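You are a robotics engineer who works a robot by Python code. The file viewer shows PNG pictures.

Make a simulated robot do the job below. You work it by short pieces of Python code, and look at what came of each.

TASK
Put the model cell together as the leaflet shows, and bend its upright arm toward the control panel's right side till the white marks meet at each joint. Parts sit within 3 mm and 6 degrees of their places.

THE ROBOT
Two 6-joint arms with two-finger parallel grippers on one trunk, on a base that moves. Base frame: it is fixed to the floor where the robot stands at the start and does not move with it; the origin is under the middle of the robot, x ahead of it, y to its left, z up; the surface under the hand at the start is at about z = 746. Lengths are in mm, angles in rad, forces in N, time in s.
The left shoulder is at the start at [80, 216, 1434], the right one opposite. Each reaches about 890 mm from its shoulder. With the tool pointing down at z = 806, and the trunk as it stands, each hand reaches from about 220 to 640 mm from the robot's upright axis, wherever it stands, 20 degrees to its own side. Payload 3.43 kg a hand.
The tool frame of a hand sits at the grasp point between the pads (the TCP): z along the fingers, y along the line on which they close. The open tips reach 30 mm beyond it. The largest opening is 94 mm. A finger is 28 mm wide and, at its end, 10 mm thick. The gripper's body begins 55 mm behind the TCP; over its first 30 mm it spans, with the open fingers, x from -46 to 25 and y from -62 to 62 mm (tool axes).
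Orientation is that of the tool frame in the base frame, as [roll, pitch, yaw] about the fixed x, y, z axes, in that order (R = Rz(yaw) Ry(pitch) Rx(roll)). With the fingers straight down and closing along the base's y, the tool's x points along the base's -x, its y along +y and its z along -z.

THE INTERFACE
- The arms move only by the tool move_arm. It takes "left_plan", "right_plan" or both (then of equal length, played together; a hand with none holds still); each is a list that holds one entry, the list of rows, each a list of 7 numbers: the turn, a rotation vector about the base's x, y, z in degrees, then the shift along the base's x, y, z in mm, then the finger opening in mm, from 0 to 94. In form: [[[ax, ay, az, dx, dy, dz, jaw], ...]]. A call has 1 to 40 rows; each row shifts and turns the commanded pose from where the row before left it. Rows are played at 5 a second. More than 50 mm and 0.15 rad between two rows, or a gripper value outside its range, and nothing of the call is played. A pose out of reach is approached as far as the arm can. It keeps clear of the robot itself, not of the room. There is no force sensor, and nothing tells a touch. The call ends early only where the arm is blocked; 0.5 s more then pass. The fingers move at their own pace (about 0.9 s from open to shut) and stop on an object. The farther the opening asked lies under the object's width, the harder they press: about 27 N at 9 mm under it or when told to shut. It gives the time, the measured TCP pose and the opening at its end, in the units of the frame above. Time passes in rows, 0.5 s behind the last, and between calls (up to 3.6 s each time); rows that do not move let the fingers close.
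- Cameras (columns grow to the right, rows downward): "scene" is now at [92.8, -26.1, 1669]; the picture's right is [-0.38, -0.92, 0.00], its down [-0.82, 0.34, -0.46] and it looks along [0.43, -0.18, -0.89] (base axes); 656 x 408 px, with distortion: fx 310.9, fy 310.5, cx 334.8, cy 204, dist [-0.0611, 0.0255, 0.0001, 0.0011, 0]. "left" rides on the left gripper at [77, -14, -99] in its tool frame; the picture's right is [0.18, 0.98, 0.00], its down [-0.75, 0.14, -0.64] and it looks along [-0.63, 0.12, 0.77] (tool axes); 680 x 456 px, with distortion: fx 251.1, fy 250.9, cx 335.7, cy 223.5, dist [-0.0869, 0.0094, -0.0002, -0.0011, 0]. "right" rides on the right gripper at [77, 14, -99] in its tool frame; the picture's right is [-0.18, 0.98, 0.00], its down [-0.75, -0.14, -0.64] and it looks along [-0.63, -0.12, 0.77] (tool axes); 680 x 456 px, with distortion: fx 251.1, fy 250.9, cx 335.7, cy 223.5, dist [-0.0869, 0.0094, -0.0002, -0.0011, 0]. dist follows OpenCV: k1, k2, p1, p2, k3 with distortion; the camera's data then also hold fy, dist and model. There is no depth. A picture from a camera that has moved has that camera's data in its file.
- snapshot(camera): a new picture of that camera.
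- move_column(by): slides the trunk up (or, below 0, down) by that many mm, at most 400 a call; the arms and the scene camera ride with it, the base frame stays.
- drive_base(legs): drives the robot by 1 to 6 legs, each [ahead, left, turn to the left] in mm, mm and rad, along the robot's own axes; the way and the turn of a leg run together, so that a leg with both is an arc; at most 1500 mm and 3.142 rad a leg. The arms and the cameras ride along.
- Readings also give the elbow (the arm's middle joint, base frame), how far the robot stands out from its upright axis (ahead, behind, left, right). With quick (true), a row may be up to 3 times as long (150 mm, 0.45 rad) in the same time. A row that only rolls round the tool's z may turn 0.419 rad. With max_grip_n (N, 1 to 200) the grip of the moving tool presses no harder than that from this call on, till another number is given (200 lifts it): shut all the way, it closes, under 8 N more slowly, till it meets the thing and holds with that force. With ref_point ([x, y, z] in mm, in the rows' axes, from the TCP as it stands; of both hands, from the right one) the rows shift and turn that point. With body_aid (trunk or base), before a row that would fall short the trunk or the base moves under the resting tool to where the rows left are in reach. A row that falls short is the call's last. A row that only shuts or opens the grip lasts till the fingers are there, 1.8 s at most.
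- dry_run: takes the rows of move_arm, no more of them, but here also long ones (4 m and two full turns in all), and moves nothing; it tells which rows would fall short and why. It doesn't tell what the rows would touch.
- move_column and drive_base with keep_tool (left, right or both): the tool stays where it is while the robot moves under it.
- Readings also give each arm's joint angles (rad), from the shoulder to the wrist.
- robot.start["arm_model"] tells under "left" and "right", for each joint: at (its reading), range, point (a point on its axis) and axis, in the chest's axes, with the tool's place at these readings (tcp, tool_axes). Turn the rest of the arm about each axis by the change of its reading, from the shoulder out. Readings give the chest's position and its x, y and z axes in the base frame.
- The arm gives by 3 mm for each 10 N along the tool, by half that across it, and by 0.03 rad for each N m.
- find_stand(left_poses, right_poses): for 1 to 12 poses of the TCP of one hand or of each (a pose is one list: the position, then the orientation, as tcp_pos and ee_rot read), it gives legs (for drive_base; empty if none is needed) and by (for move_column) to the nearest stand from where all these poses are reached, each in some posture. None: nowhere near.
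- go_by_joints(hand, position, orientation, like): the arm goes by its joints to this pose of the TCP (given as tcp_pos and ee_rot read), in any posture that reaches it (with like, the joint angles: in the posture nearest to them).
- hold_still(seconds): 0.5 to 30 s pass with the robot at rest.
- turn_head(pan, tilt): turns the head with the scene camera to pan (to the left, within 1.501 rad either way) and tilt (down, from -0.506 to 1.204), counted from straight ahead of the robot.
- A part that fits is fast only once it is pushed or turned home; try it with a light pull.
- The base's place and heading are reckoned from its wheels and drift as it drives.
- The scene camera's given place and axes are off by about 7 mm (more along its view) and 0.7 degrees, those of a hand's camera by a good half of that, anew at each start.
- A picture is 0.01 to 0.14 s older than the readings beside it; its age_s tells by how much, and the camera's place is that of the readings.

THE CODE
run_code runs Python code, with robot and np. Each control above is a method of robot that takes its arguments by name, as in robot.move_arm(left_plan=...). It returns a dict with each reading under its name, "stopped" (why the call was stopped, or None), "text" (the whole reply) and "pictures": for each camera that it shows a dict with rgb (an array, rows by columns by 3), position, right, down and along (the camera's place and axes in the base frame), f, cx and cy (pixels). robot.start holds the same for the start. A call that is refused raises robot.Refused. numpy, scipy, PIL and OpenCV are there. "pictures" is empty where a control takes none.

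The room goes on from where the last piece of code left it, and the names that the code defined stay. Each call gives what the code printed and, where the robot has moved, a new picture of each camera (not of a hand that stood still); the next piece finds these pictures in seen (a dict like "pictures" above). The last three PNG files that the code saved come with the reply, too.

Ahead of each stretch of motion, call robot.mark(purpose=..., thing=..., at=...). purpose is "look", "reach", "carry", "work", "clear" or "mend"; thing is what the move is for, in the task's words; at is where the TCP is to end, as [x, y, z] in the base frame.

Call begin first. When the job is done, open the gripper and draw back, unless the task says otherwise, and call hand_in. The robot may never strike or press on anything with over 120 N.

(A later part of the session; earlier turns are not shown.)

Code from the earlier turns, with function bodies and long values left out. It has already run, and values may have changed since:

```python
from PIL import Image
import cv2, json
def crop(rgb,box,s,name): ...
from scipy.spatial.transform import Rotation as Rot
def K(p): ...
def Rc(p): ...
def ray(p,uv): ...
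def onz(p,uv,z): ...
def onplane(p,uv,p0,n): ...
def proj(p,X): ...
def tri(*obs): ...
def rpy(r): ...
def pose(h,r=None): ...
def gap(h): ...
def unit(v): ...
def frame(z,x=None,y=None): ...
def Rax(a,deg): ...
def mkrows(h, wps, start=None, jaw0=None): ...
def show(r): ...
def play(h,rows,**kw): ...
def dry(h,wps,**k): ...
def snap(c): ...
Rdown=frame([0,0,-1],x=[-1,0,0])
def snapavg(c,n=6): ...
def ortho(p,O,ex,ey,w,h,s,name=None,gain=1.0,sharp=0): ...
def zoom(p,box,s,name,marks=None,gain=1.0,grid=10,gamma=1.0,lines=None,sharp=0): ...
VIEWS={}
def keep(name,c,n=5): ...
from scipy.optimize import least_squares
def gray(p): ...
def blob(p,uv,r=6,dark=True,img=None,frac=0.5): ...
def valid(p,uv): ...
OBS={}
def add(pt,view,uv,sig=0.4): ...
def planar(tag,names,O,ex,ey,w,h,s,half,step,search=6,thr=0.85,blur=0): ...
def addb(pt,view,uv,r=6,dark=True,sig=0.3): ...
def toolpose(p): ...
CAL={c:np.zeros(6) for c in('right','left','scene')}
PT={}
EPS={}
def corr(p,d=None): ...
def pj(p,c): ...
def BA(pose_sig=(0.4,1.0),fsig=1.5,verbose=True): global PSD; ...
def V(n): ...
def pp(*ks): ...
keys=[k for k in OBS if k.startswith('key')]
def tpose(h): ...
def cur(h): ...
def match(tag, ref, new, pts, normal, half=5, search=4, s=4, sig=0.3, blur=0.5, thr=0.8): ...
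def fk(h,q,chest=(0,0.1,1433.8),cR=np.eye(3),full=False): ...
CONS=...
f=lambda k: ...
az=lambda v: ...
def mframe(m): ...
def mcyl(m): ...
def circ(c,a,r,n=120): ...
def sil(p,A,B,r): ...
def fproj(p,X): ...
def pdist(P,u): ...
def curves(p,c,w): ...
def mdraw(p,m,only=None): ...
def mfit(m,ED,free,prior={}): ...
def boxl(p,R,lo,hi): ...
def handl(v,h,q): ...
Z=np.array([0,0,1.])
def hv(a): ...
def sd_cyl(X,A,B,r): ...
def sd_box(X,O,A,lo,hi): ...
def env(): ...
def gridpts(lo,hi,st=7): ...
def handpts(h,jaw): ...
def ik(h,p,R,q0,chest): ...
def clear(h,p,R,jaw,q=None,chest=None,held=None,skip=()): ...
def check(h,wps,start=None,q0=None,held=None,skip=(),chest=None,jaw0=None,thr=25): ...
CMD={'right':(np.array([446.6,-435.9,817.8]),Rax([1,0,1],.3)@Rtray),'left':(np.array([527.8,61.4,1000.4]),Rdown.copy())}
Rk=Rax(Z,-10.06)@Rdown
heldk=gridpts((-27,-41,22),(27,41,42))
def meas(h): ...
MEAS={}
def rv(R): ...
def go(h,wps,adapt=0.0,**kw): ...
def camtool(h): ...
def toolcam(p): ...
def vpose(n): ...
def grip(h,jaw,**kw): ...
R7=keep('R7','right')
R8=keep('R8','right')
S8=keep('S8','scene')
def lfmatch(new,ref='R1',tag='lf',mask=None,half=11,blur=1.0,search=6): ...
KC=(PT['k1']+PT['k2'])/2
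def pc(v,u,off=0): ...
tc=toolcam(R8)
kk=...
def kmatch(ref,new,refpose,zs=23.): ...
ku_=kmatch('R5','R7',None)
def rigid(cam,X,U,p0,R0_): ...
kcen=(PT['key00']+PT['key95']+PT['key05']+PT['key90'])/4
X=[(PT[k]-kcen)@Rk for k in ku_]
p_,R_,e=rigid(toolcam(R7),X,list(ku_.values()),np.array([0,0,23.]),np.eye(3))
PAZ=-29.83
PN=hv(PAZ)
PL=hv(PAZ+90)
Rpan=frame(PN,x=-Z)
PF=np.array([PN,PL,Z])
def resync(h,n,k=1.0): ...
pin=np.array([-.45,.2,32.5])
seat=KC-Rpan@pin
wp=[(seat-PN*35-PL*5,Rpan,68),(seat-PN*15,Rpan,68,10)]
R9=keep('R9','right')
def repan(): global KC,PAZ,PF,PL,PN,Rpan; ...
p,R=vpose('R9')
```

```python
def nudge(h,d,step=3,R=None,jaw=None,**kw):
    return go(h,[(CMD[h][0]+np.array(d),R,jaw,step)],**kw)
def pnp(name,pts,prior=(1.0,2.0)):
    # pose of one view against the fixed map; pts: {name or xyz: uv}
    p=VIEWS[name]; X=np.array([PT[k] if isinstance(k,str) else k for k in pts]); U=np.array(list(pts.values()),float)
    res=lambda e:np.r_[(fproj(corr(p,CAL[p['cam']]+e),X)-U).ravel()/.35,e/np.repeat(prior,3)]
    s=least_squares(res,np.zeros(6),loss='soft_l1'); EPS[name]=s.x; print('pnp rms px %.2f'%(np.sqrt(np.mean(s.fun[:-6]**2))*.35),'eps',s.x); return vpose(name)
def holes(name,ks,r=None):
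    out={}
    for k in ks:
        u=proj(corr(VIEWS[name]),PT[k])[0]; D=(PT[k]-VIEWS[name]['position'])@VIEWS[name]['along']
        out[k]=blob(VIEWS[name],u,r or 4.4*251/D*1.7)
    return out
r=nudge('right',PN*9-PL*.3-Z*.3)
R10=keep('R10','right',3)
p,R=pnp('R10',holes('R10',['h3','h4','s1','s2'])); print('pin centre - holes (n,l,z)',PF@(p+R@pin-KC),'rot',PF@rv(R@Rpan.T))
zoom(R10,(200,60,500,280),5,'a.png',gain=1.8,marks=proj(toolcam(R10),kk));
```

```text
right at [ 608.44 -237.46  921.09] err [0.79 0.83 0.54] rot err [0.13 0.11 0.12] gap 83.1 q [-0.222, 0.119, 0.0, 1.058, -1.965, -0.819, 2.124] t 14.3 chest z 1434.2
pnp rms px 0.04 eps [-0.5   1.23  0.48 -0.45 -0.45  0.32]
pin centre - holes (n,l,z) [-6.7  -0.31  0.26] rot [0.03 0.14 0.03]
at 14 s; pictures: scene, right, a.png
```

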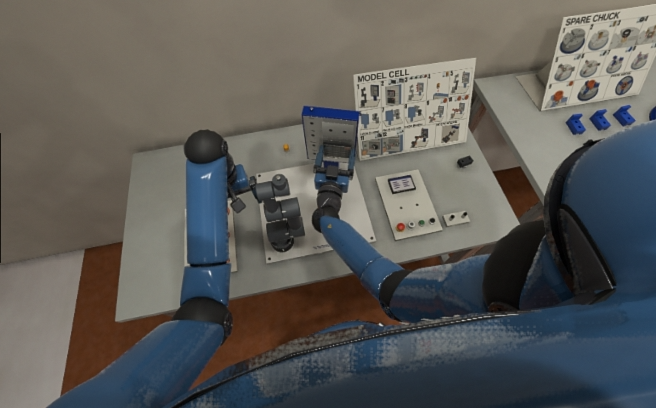

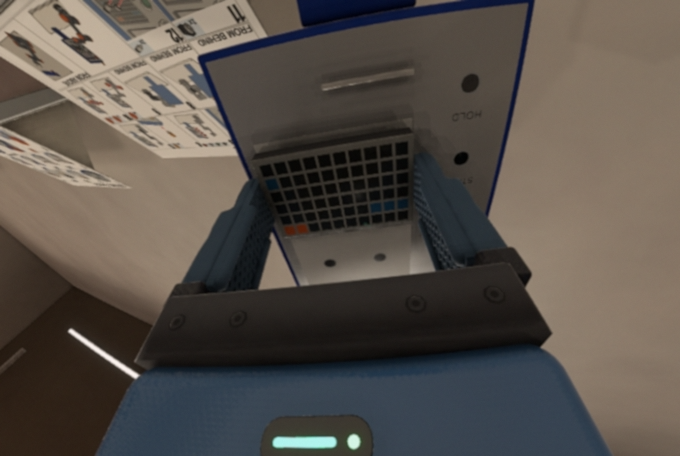

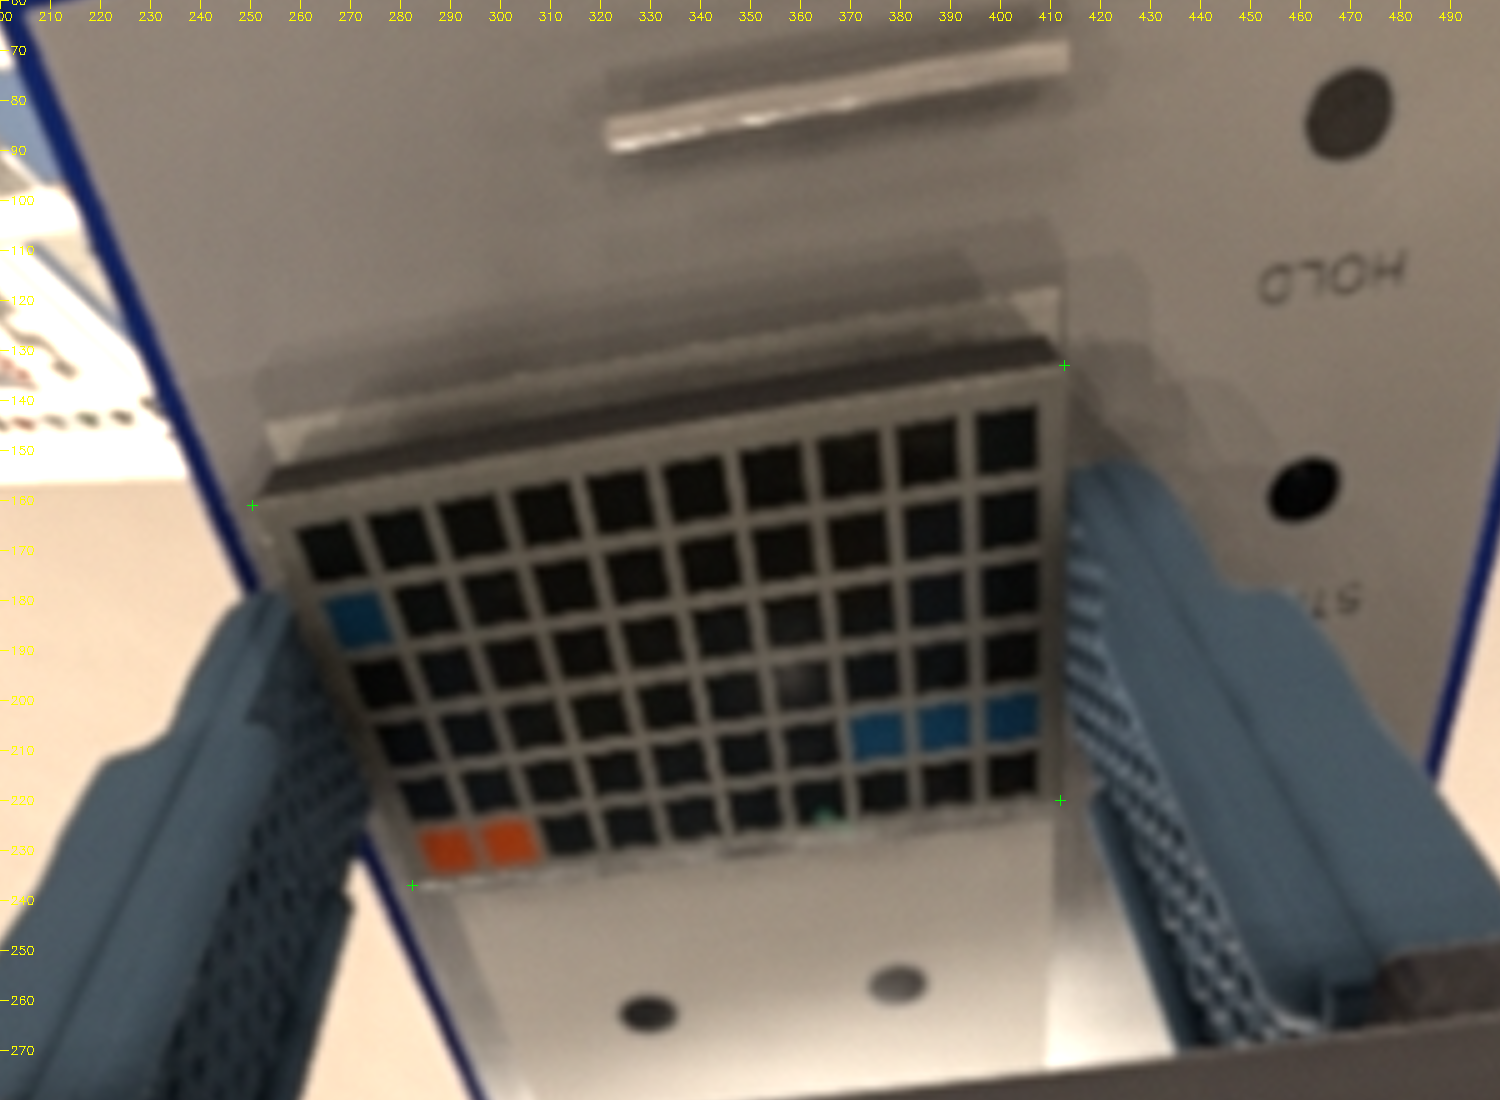

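```python
robot.mark(purpose='work',thing='keypad',at=seat.tolist())
r=nudge('right',PN*9.5,step=2.5)
R11=keep('R11','right',3)
p,R=pnp('R11',holes('R11',['h3','h4','s1','s2'])); print('pin centre - holes (n,l,z)',PF@(p+R@pin-KC),'rot',PF@rv(R@Rpan.T))
zoom(R11,(200,60,500,280),5,'a.png',gain=1.8,marks=proj(toolcam(R10),kk));
```

```text
right at [ 613.18 -240.57  920.92] err [-2.71  2.43  0.37] rot err [0.23 0.11 0.2 ] gap 83.1 q [-0.209, 0.14, 0.0, 1.028, -1.981, -0.81, 2.142] t 15.2 chest z 1434.5
pnp rms px 0.34 eps [ 0.11  1.06  0.34 -0.98  0.27 -0.39]
pin centre - holes (n,l,z) [-0.81 -0.21 -0.02] rot [0.07 0.17 0.13]
at 15 s; pictures: scene, right, a.png
```

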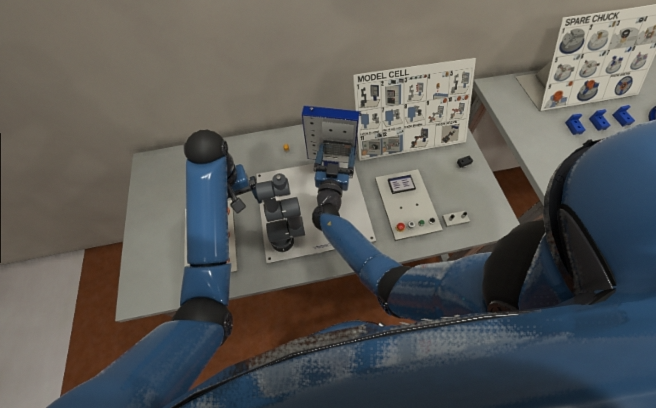

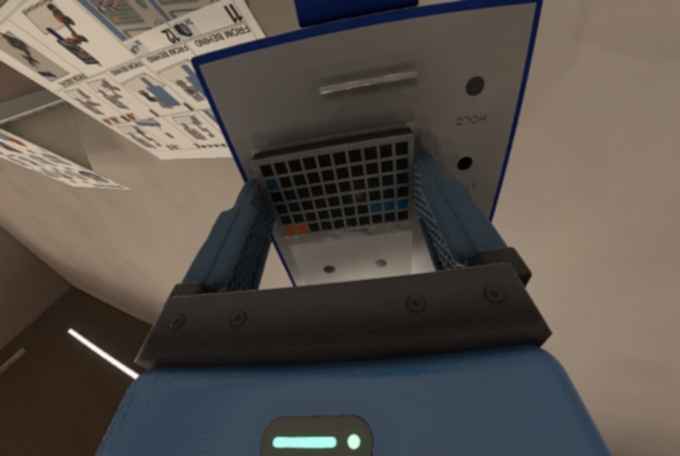

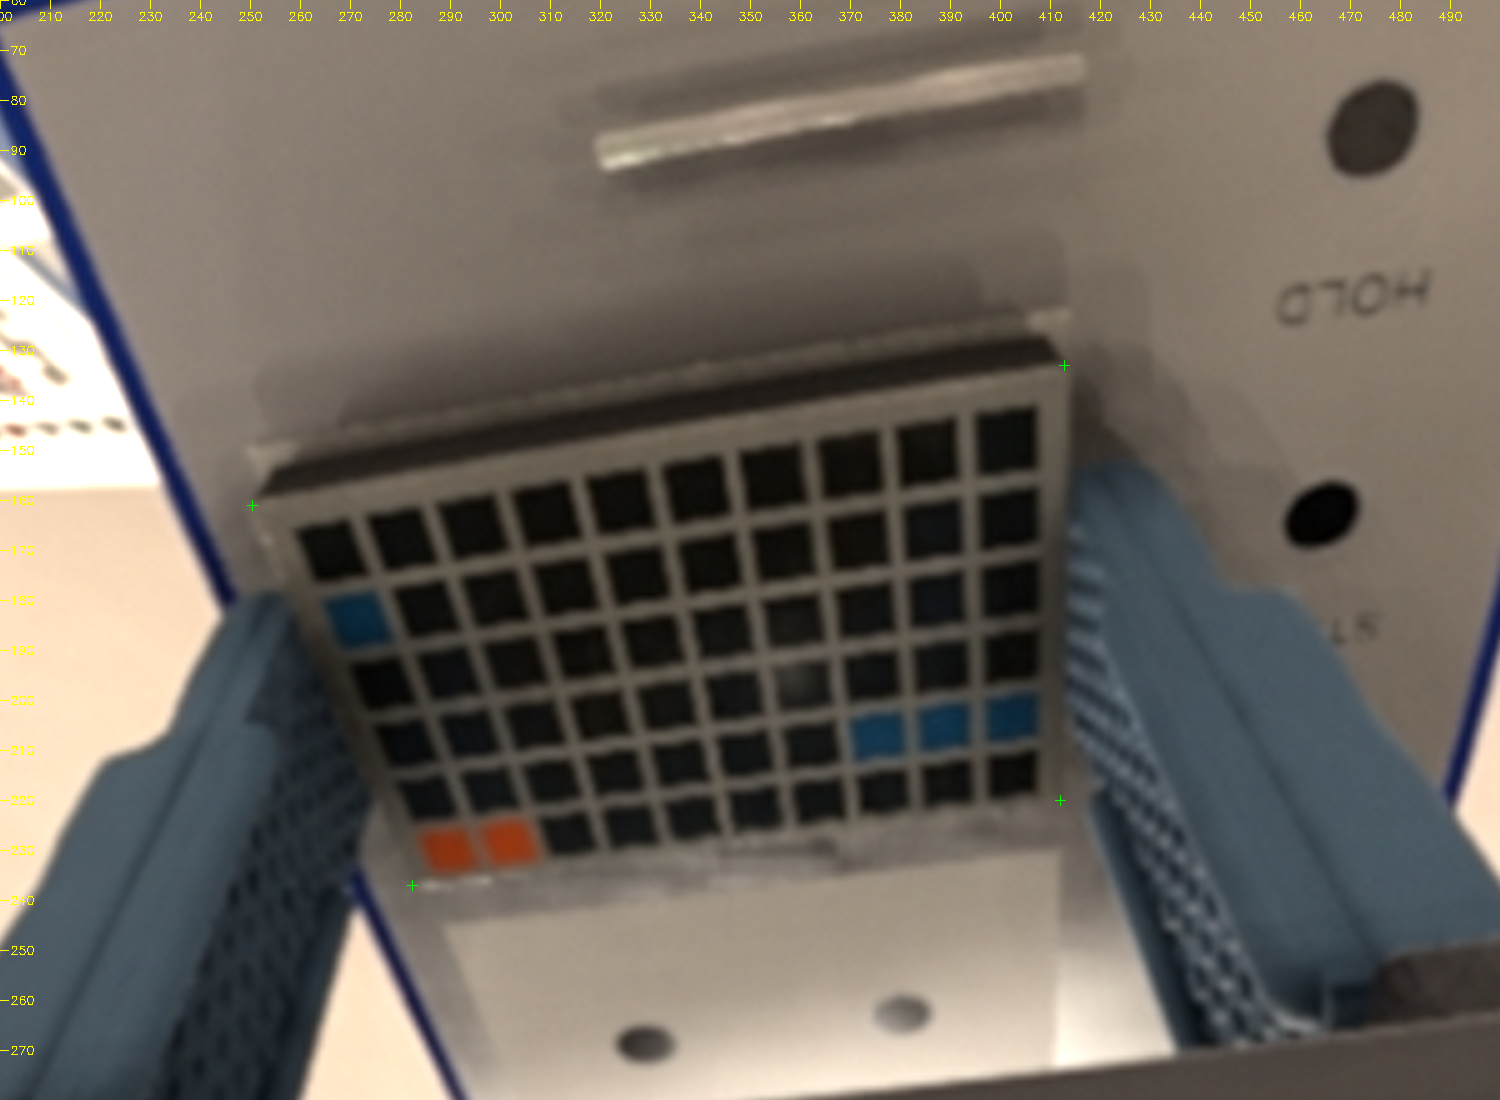

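```python
def stat(name,ks,pin,tgt):
    keep(name,'right',3); p,R=pnp(name,holes(name,ks)); print('   part - seat (n,l,z)',PF@(p+R@pin-tgt),'cmd - true',PF@(CMD['right'][0]-p)); return p,R
r=nudge('right',PN*3,step=3); stat('R12',['h3','h4','s2'],pin,KC)
r=nudge('right',-PN*8.5,step=4.3); stat('R13',['h3','h4','s2'],pin,KC)
a=zoom(VIEWS['R12'],(230,100,440,250),6,None,gain=1.8,marks=proj(toolcam(R10),kk));b=zoom(VIEWS['R13'],(230,100,440,250),6,None,gain=1.8,marks=proj(toolcam(R10),kk)); Image.fromarray(np.vstack([a,b])).save('a.png')
```

```text
right at [ 613.33 -240.48  920.87] err [-5.17  4.01  0.32] rot err [0.21 0.11 0.21] gap 83.1 q [-0.206, 0.143, 0.0, 1.023, -1.984, -0.808, 2.145] t 15.7 chest z 1434.0
pnp rms px 0.16 eps [ 0.33  0.98  0.59 -1.32  0.73 -1.5 ]
   part - seat (n,l,z) [-0.53 -0.01  0.17] cmd - true [ 7.18 -0.46 -0.37]
right at [ 613.22 -240.34  920.63] err [ 2.1  -0.07  0.08] rot err [0.22 0.1  0.19] gap 83.1 q [-0.213, 0.133, 0.0, 1.04, -1.976, -0.813, 2.135] t 16.4 chest z 1433.1
pnp rms px 0.09 eps [ 0.23  0.89  0.58 -0.95  0.52 -0.81]
   part - seat (n,l,z) [-0.7   0.05  0.13] cmd - true [-1.16 -0.52 -0.34]
at 16 s; pictures: scene, a.png
```

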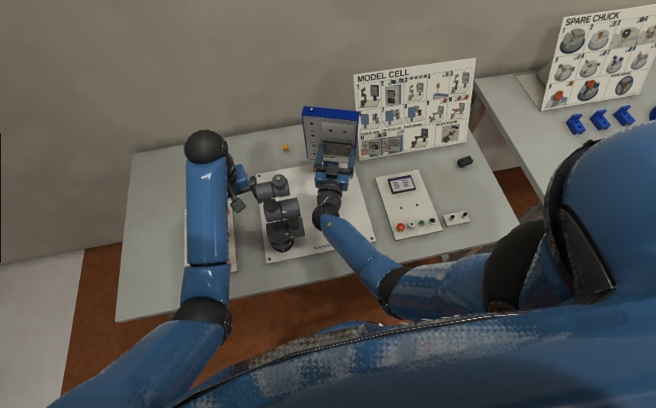

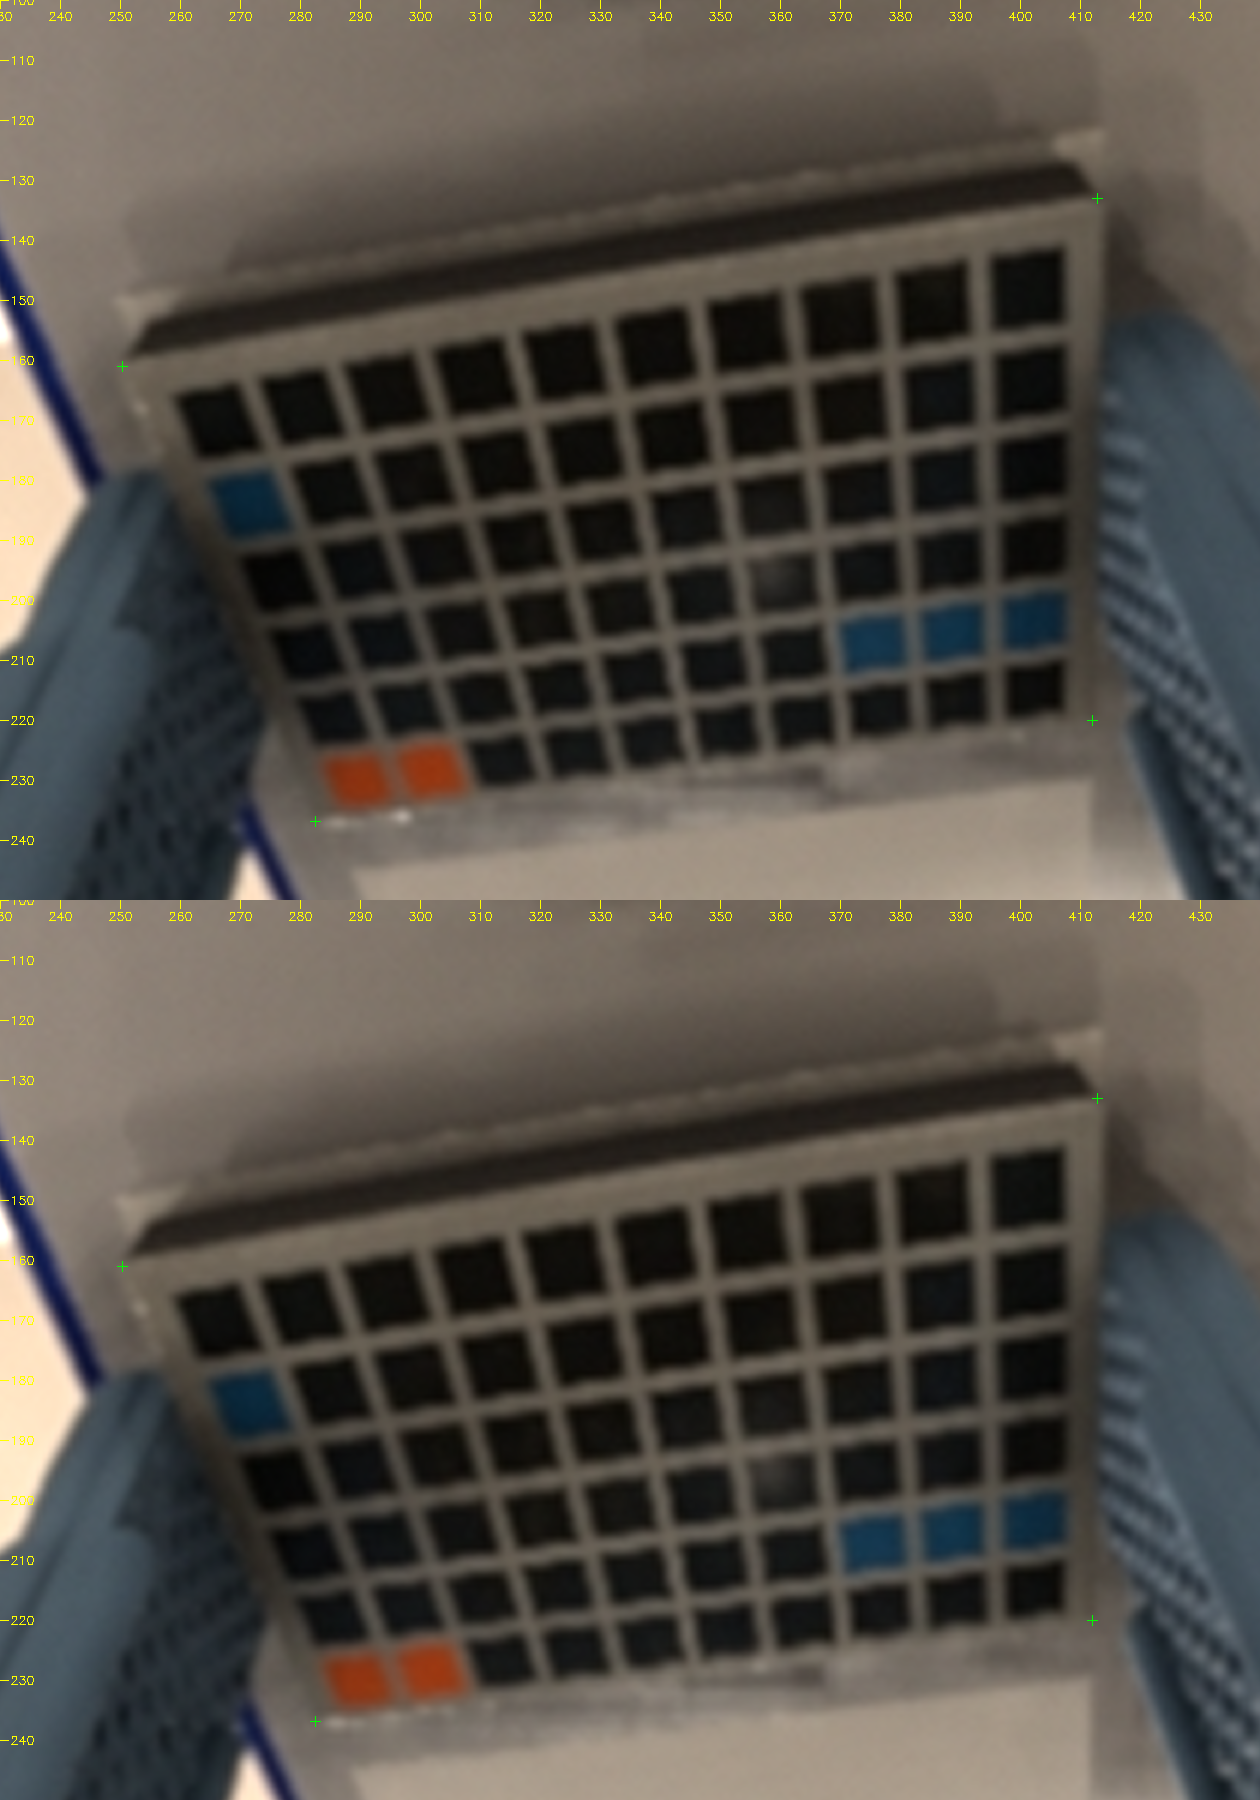

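```python
ss=[onz(V('R4'),u,PT['d1'][2]) for u in[(298,236.3),(400.7,221),(401.7,268),(314.3,279)]]; sc=np.mean(ss,0); print(sc,f(ss),az(ss[1]-ss[0]+ss[2]-ss[3])-90)
robot.mark(purpose='clear',thing='keypad',at=(CMD['right'][0]-PN*45-PL*10).tolist())
r=play('right',[[0,0,0,*(PN*1.2),94.],[0,0,0,0,0,0,94.]]); CMD['right']=(CMD['right'][0]+PN*1.2,CMD['right'][1]); print(gap('right'))
Rs=Rax(Z,-9.8)@Rdown
p0=CMD['right'][0]
wp=[(p0-PN*16,None,94,16),(p0-PN*60-PL*25,None,94),(np.array([500,-385,880.]),Rax(Z,-15)@Rax([0,1,0],-25)@Rdown,94),(np.array([sc[0],sc[1],815.]),Rs,94)]
check('right',wp)
go('right',wp[:2]); keep('R14','right')
robot.mark(purpose='reach',thing='screen',at=[sc[0],sc[1],785.5])
go('right',wp[2:]); R15=keep('R15','right'); S15=keep('S15','scene')
zoom(VIEWS['R14'],(240,0,560,240),4,'a.png',gain=1.5)
zoom(R15,(220,0,470,240),5,'b.png',gain=1.5,marks=proj(corr(R15),[PT[k] for k in('d1','d2','d3','d4')]));
```

```text
[ 528.61 -450.78  763.  ] [82.5, 56.9, 82.8, 56.6] -9.058381445764837
93.7
16 rows; max dq/row 0.43; limit margin 0.65; q end [ 0.48  0.5   0.    0.82  0.   -1.32 -0.31] 
  near: [((11.1, 0), ('finger', 'panel'))]
right at [ 548.57 -232.15  919.82] err [ 0.91  0.63 -0.73] rot err [0.18 0.17 0.23] gap 93.7 q [-0.283, -0.049, 0.0, 1.255, -1.901, -0.86, 2.061] t 18.7 chest z 1432.6
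right at [ 529.69 -450.89  816.15] err [ 1.08 -0.11  1.15] rot err [-0.06  0.16 -0.14] gap 93.7 q [0.482, 0.515, 0.0, 0.803, -0.002, -1.319, -0.305] t 21.9 chest z 1433.6
at 22 s; pictures: scene, right, a.png, b.png
```

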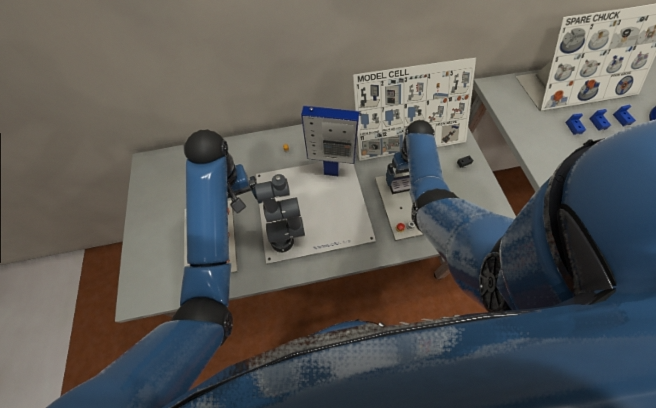

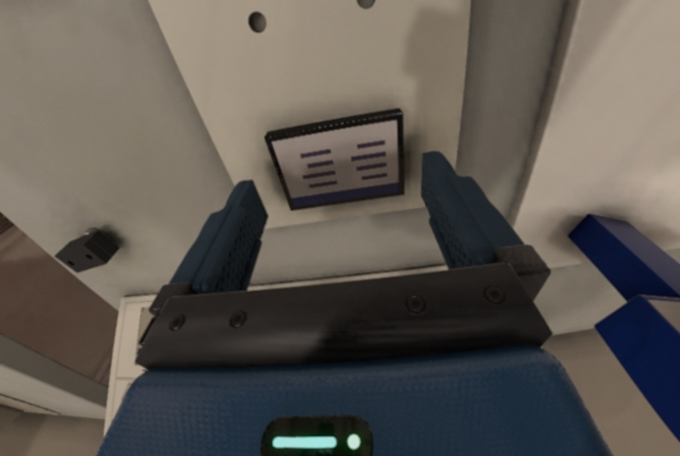

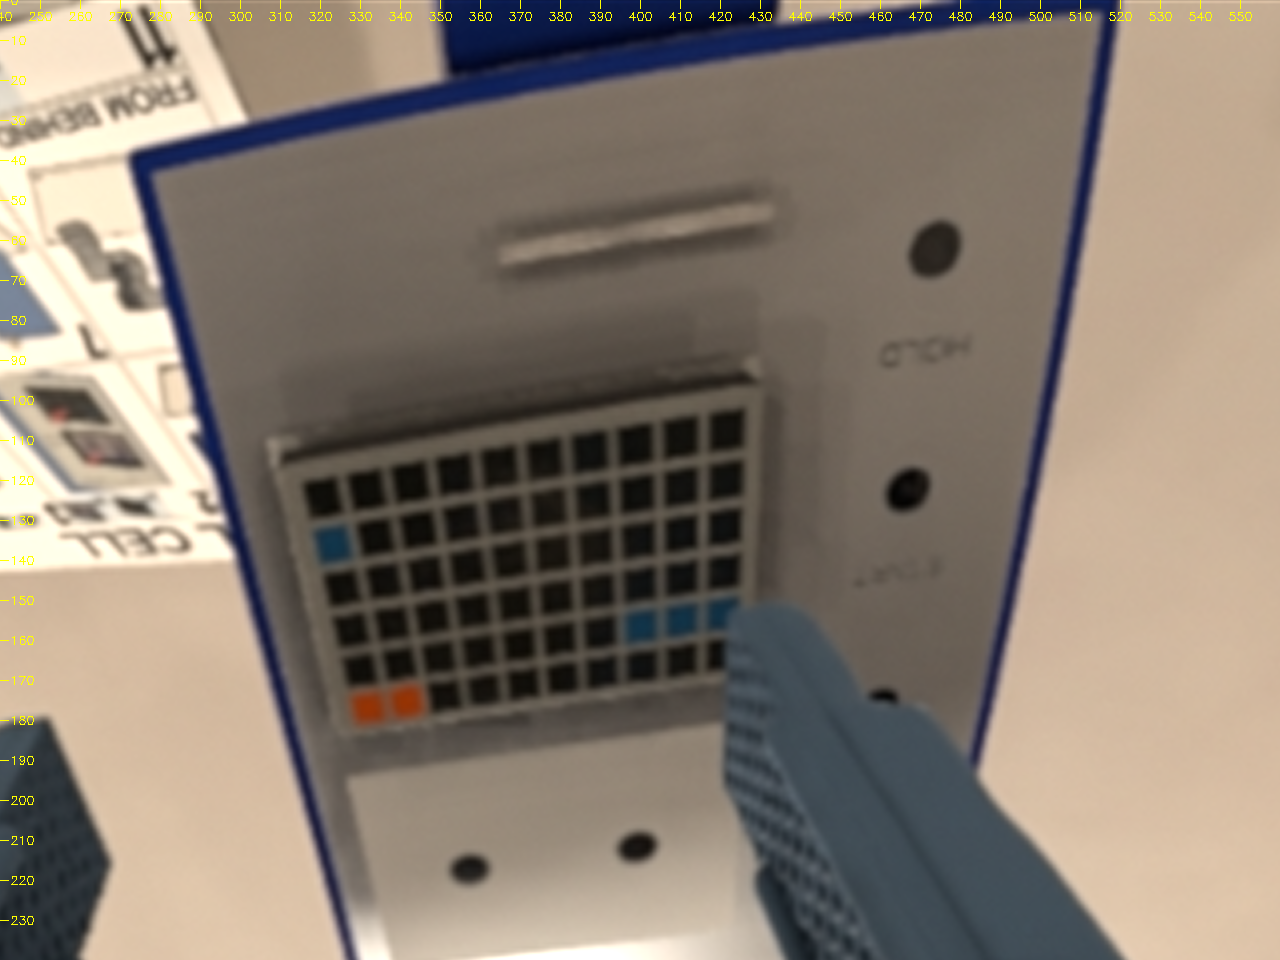

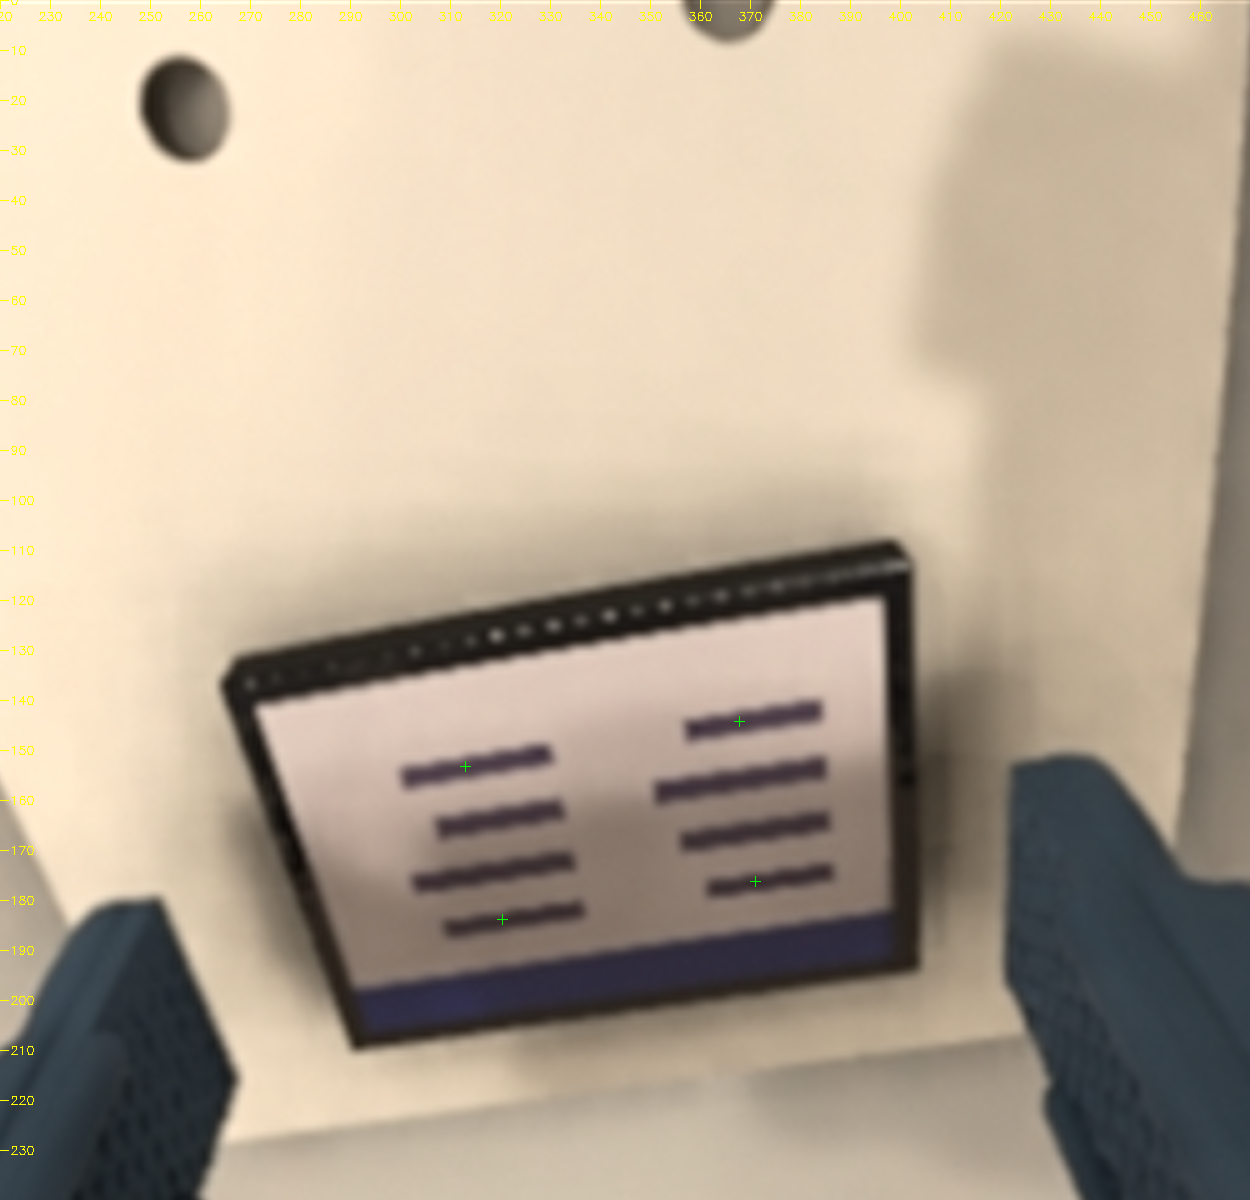

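```python
for k,u in dict(h4=(473.7,62.2),h3=(467,122.3),s2=(357.3,217.3),s1=(399.3,211.7)).items(): addb(k,'R14',u,9,sig=.2)
add('gBR','R14',(277.6,43.5),.4); add('gBL','R14',(515.7,2.2),.5)
match('', 'R4','R15',['d1','d2','d3','d4'],[0,0,1],half=11,search=3.5)
add('th2','R15',(257,21.7),.3); add('th2','S8',blob(S8,(416.7,204.4),3.5),.3); CONS.append(('th2','tFL',2,.1))
add('bh1','R15',blob(R15,(89,257.5),5),.4);add('bh2','R15',blob(R15,(69.5,259.5),4),.4)
BA(pose_sig=(.7,1.2),fsig=3,verbose=False); repan(); pp('d1','tFL','th2','s1','s2','bh1','bh2')
for dz in(0,-1):
    ss=[onz(V('R15'),u,PT['d1'][2]+dz) for u in[(264,136),(402.3,112.8),(403.7,193.8),(290.7,210.2)]]; sc=np.mean(ss,0); print(sc,f(ss),az(ss[1]-ss[0]+ss[2]-ss[3])-90)
dd=[onz(V('R15'),u,PT['d1'][2]) for u in[(270.5,141.3),(396.4,119.4),(398.6,191),(293.3,207.2)]]; print('display',np.mean(dd,0),f(dd),az(dd[1]-dd[0]+dd[2]-dd[3])-90)
print('base corners',[onz(V('R15'),u,PT['tFL'][2]) for u in[(267.3,131.5),(399,107.7)]],ss[:2])
resync('right','R15',.7)
zoom(R15,(40,215,140,290),9,'a.png',gain=2);
```

```text
no d2 0.79293543
right [ -2.87  -1.42   3.18  -2.66   2.59 -13.35] sd [0.82 0.43 0.48 1.83 1.13 0.89]
left [ 0.77 -0.23 -3.24  0.53 -2.48  3.14] sd [1.99 2.15 1.66 4.66 4.4  4.3 ]
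scene [ 1.91 -8.85 -2.9   0.76 -5.66 -8.95] sd [2.68 2.81 2.2  2.89 2.68 1.7 ]
panel az -29.757751463547194 [ 641.65 -256.26  921.04]
d1 [ 514.79 -461.16  763.32] sd [0.72 0.85 0.91]
tFL [ 592.19 -380.05  752.39] sd [1.24 0.92 1.26]
th2 [ 440.67 -463.67  752.39] sd [0.69 0.91 1.26]
s1 [ 651.6  -238.81  995.8 ] sd [0.62 0.83 0.69]
s2 [ 631.54 -273.68  995.8 ] sd [0.59 0.86 0.69]
bh1 [ 528.19 -693.26  771.18] sd [0.89 1.58 1.15]
bh2 [ 527.92 -723.41  771.18] sd [0.91 1.71 1.15]
[ 528.91 -450.09  763.32] [82.6, 56.0, 82.5, 57.1] -9.850205307025377
[ 529.39 -450.26  762.32] [83.1, 56.4, 83.1, 57.4] -9.850205307025362
display [ 529.32 -450.55  763.32] [76.3, 49.8, 76.3, 50.8] -9.362556294324037
base corners [array([ 494.57, -486.89,  752.39]), array([ 508.53, -404.43,  752.39])] [array([ 493.98, -486.32,  762.32]), array([ 508.74, -404.5 ,  762.32])]
true-cmd [ 0.92 -0.    0.82] [-0.05  0.2  -0.09]
at 22 s; pictures: a.png
```

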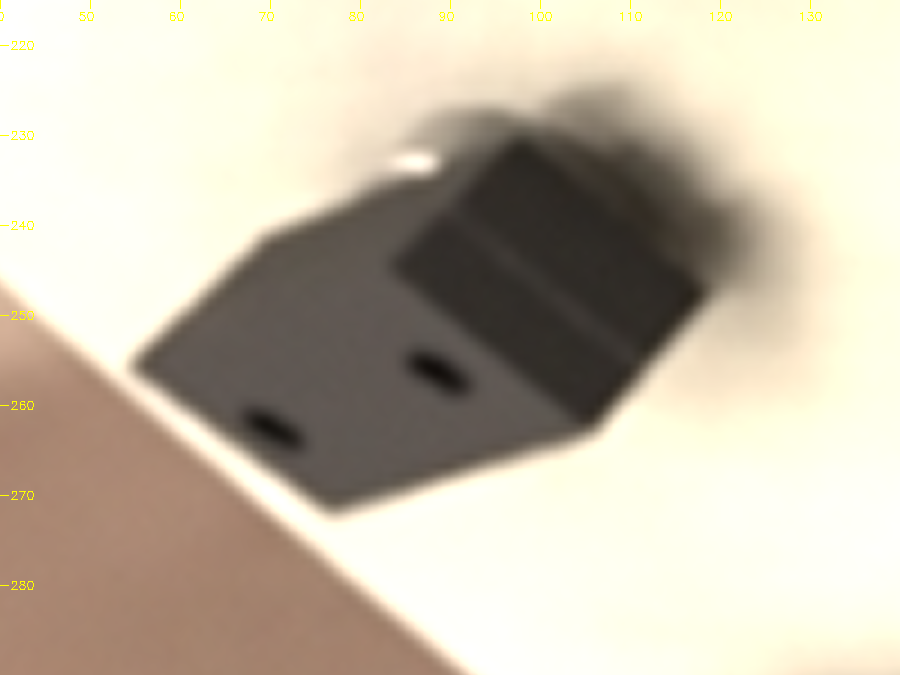

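```python
add('bh2','R15',blob(R15,(70.5,262.7),5),.4)
sg=np.array([529.3,-450.4,785.2]); Rs=Rax(Z,-9.5)@Rdown
robot.mark(purpose='reach',thing='screen',at=sg.tolist())
go('right',[(sg,Rs,94,16)]); grip('right',68)
R16=keep('R16','right')
SC=(PT['s1']+PT['s2'])/2; seat=SC-PN*33
robot.mark(purpose='carry',thing='screen',at=seat.tolist())
wp=[(sg+[0,0,14],None,68,7),(sg+[-5,0,45],None,68,31),(np.array([500,-375,915.]),Rax(Z,-17)@Rax([0,1,0],-35)@Rdown,68),(seat-PN*65-PL*35,Rpan,68),(seat-PN*30-PL*4,Rpan,68),(seat-PN*15,Rpan,68,15)]
check('right',wp,held=heldk,jaw0=83)
zoom(R16,(220,110,470,270),6,'a.png',gain=1.8);
```

```text
right at [ 529.85 -450.9   786.21] err [ 0.55 -0.5   1.01] rot err [-0.16  0.21  0.06] gap 93.7 q [0.478, 0.593, 0.0, 0.559, -0.003, -1.154, -0.312] t 22.8 chest z 1433.6
gap 82.7 t 23.6 None
21 rows; max dq/row 0.33; limit margin 0.56; q end [-0.24  0.02  0.    1.43 -1.7  -0.77  1.75] 
  near: [((-5.3, 0), ('held', 'table')), ((6.1, 20), ('held', 'panel')), ((6.7, 0), ('finger', 'table')), ((18.1, 20), ('finger', 'panel'))]
at 24 s; pictures: scene, right, a.png
```

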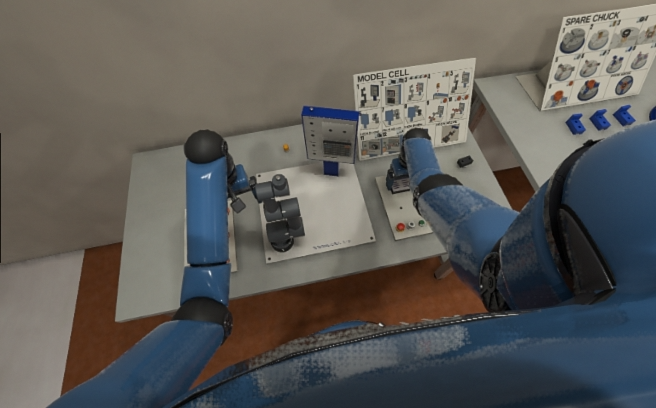

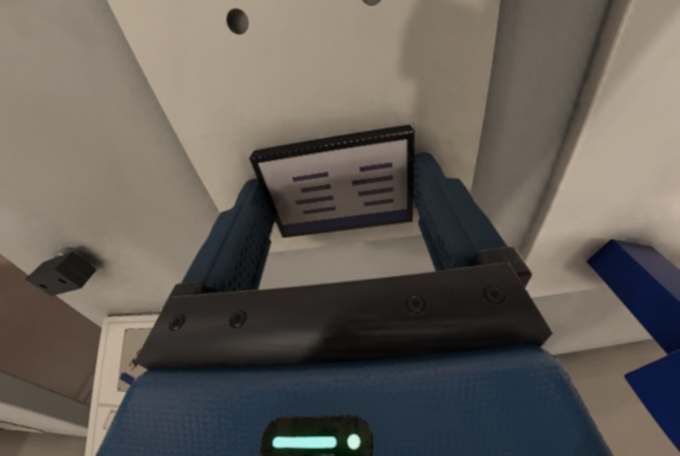

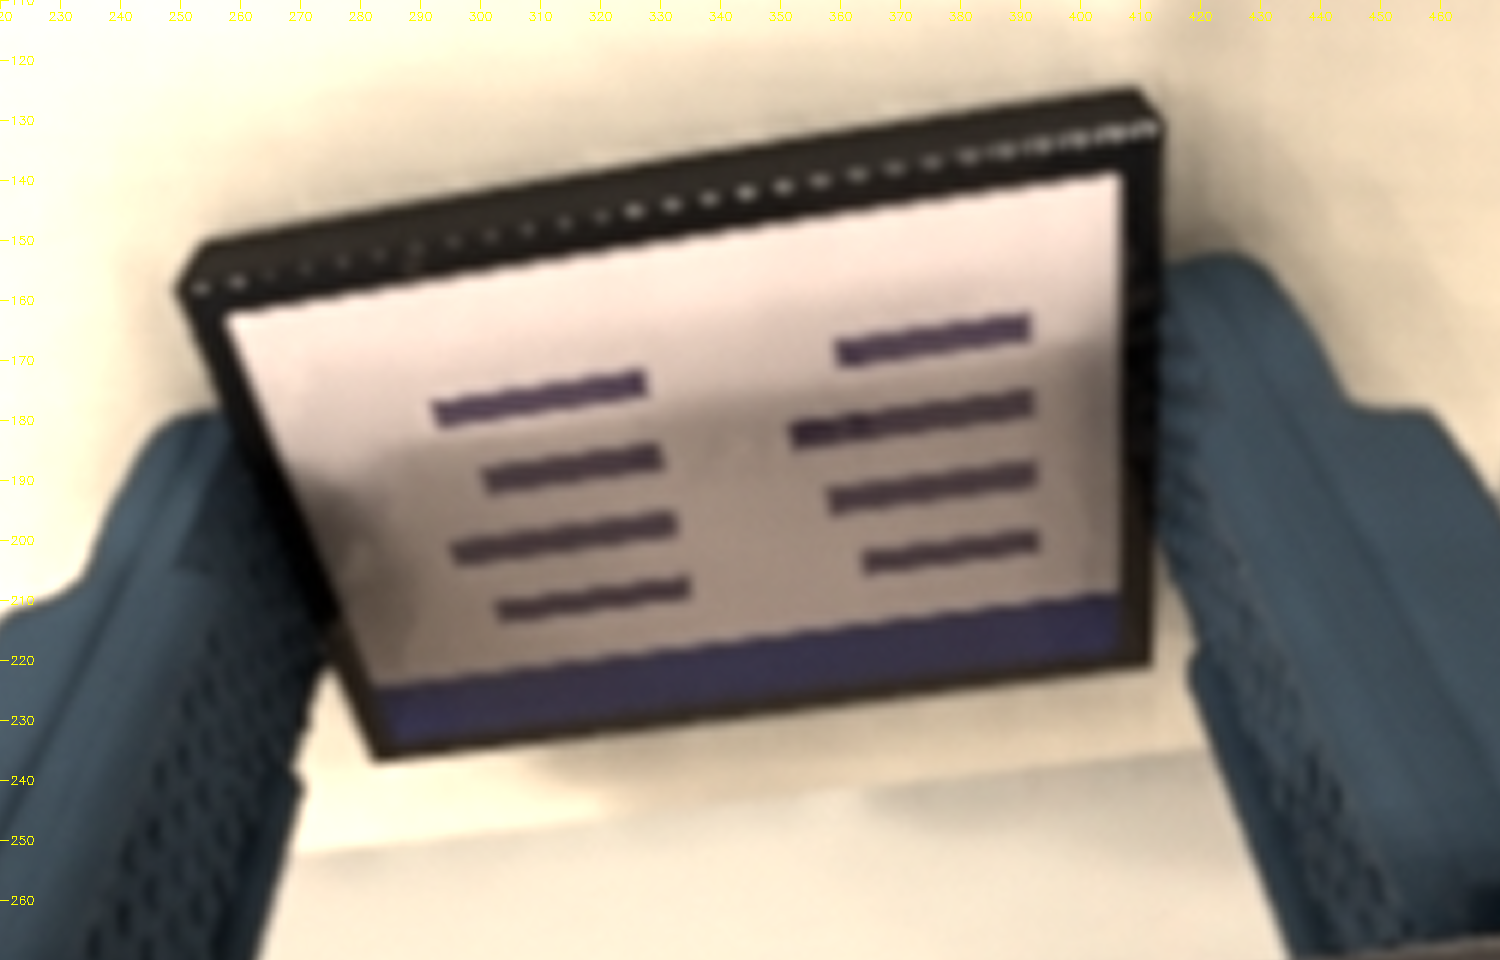

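```python
r=go('right',wp)
R17=keep('R17','right')
tc=toolcam(R17)
for zt in(23,24,25):
    kk=[onz(tc,u,zt) for u in[(249,158),(414,130.7),(412,220.6),(282,237.3)]]
    b=[onplane(tc,u,c,np.array([1.,0,0])) for u,c in(((253.5,150.3),kk[0]),((409.7,124.3),kk[1]))]
    print(zt,f(kk),np.mean(kk,0),'yaw',az(kk[1]-kk[0]+kk[2]-kk[3])-90,'back',b)
zoom(R17,(200,0,560,250),4.5,'a.png',gain=1.6,marks=np.vstack([proj(corr(R17),[PT[k] for k in('h1','h2','h3')]),proj(tc,kk)]));
```

```text
right at [ 599.85 -233.25  996.61] err [-0.05 -0.83  0.81] rot err [0.02 0.14 0.17] gap 82.7 q [-0.241, 0.012, 0.0, 1.438, -1.695, -0.764, 1.744] t 28.2 chest z 1433.6
23 [83.1, 56.3, 83.1, 56.5] [ 0.6   0.21 23.  ] yaw 0.036700938110939774 back [array([ 28.86, -41.42,  32.61]), array([28.74, 41.95, 32.21])]
24 [83.8, 56.8, 83.8, 57.0] [-0.04  0.1  24.  ] yaw 0.036700938110939774 back [array([ 28.46, -41.88,  33.69]), array([28.34, 42.19, 33.28])]
25 [84.5, 57.3, 84.5, 57.4] [-0.68 -0.01 25.  ] yaw 0.036700938110939774 back [array([ 28.06, -42.34,  34.77]), array([27.94, 42.43, 34.36])]
at 28 s; pictures: scene, right, a.png
```

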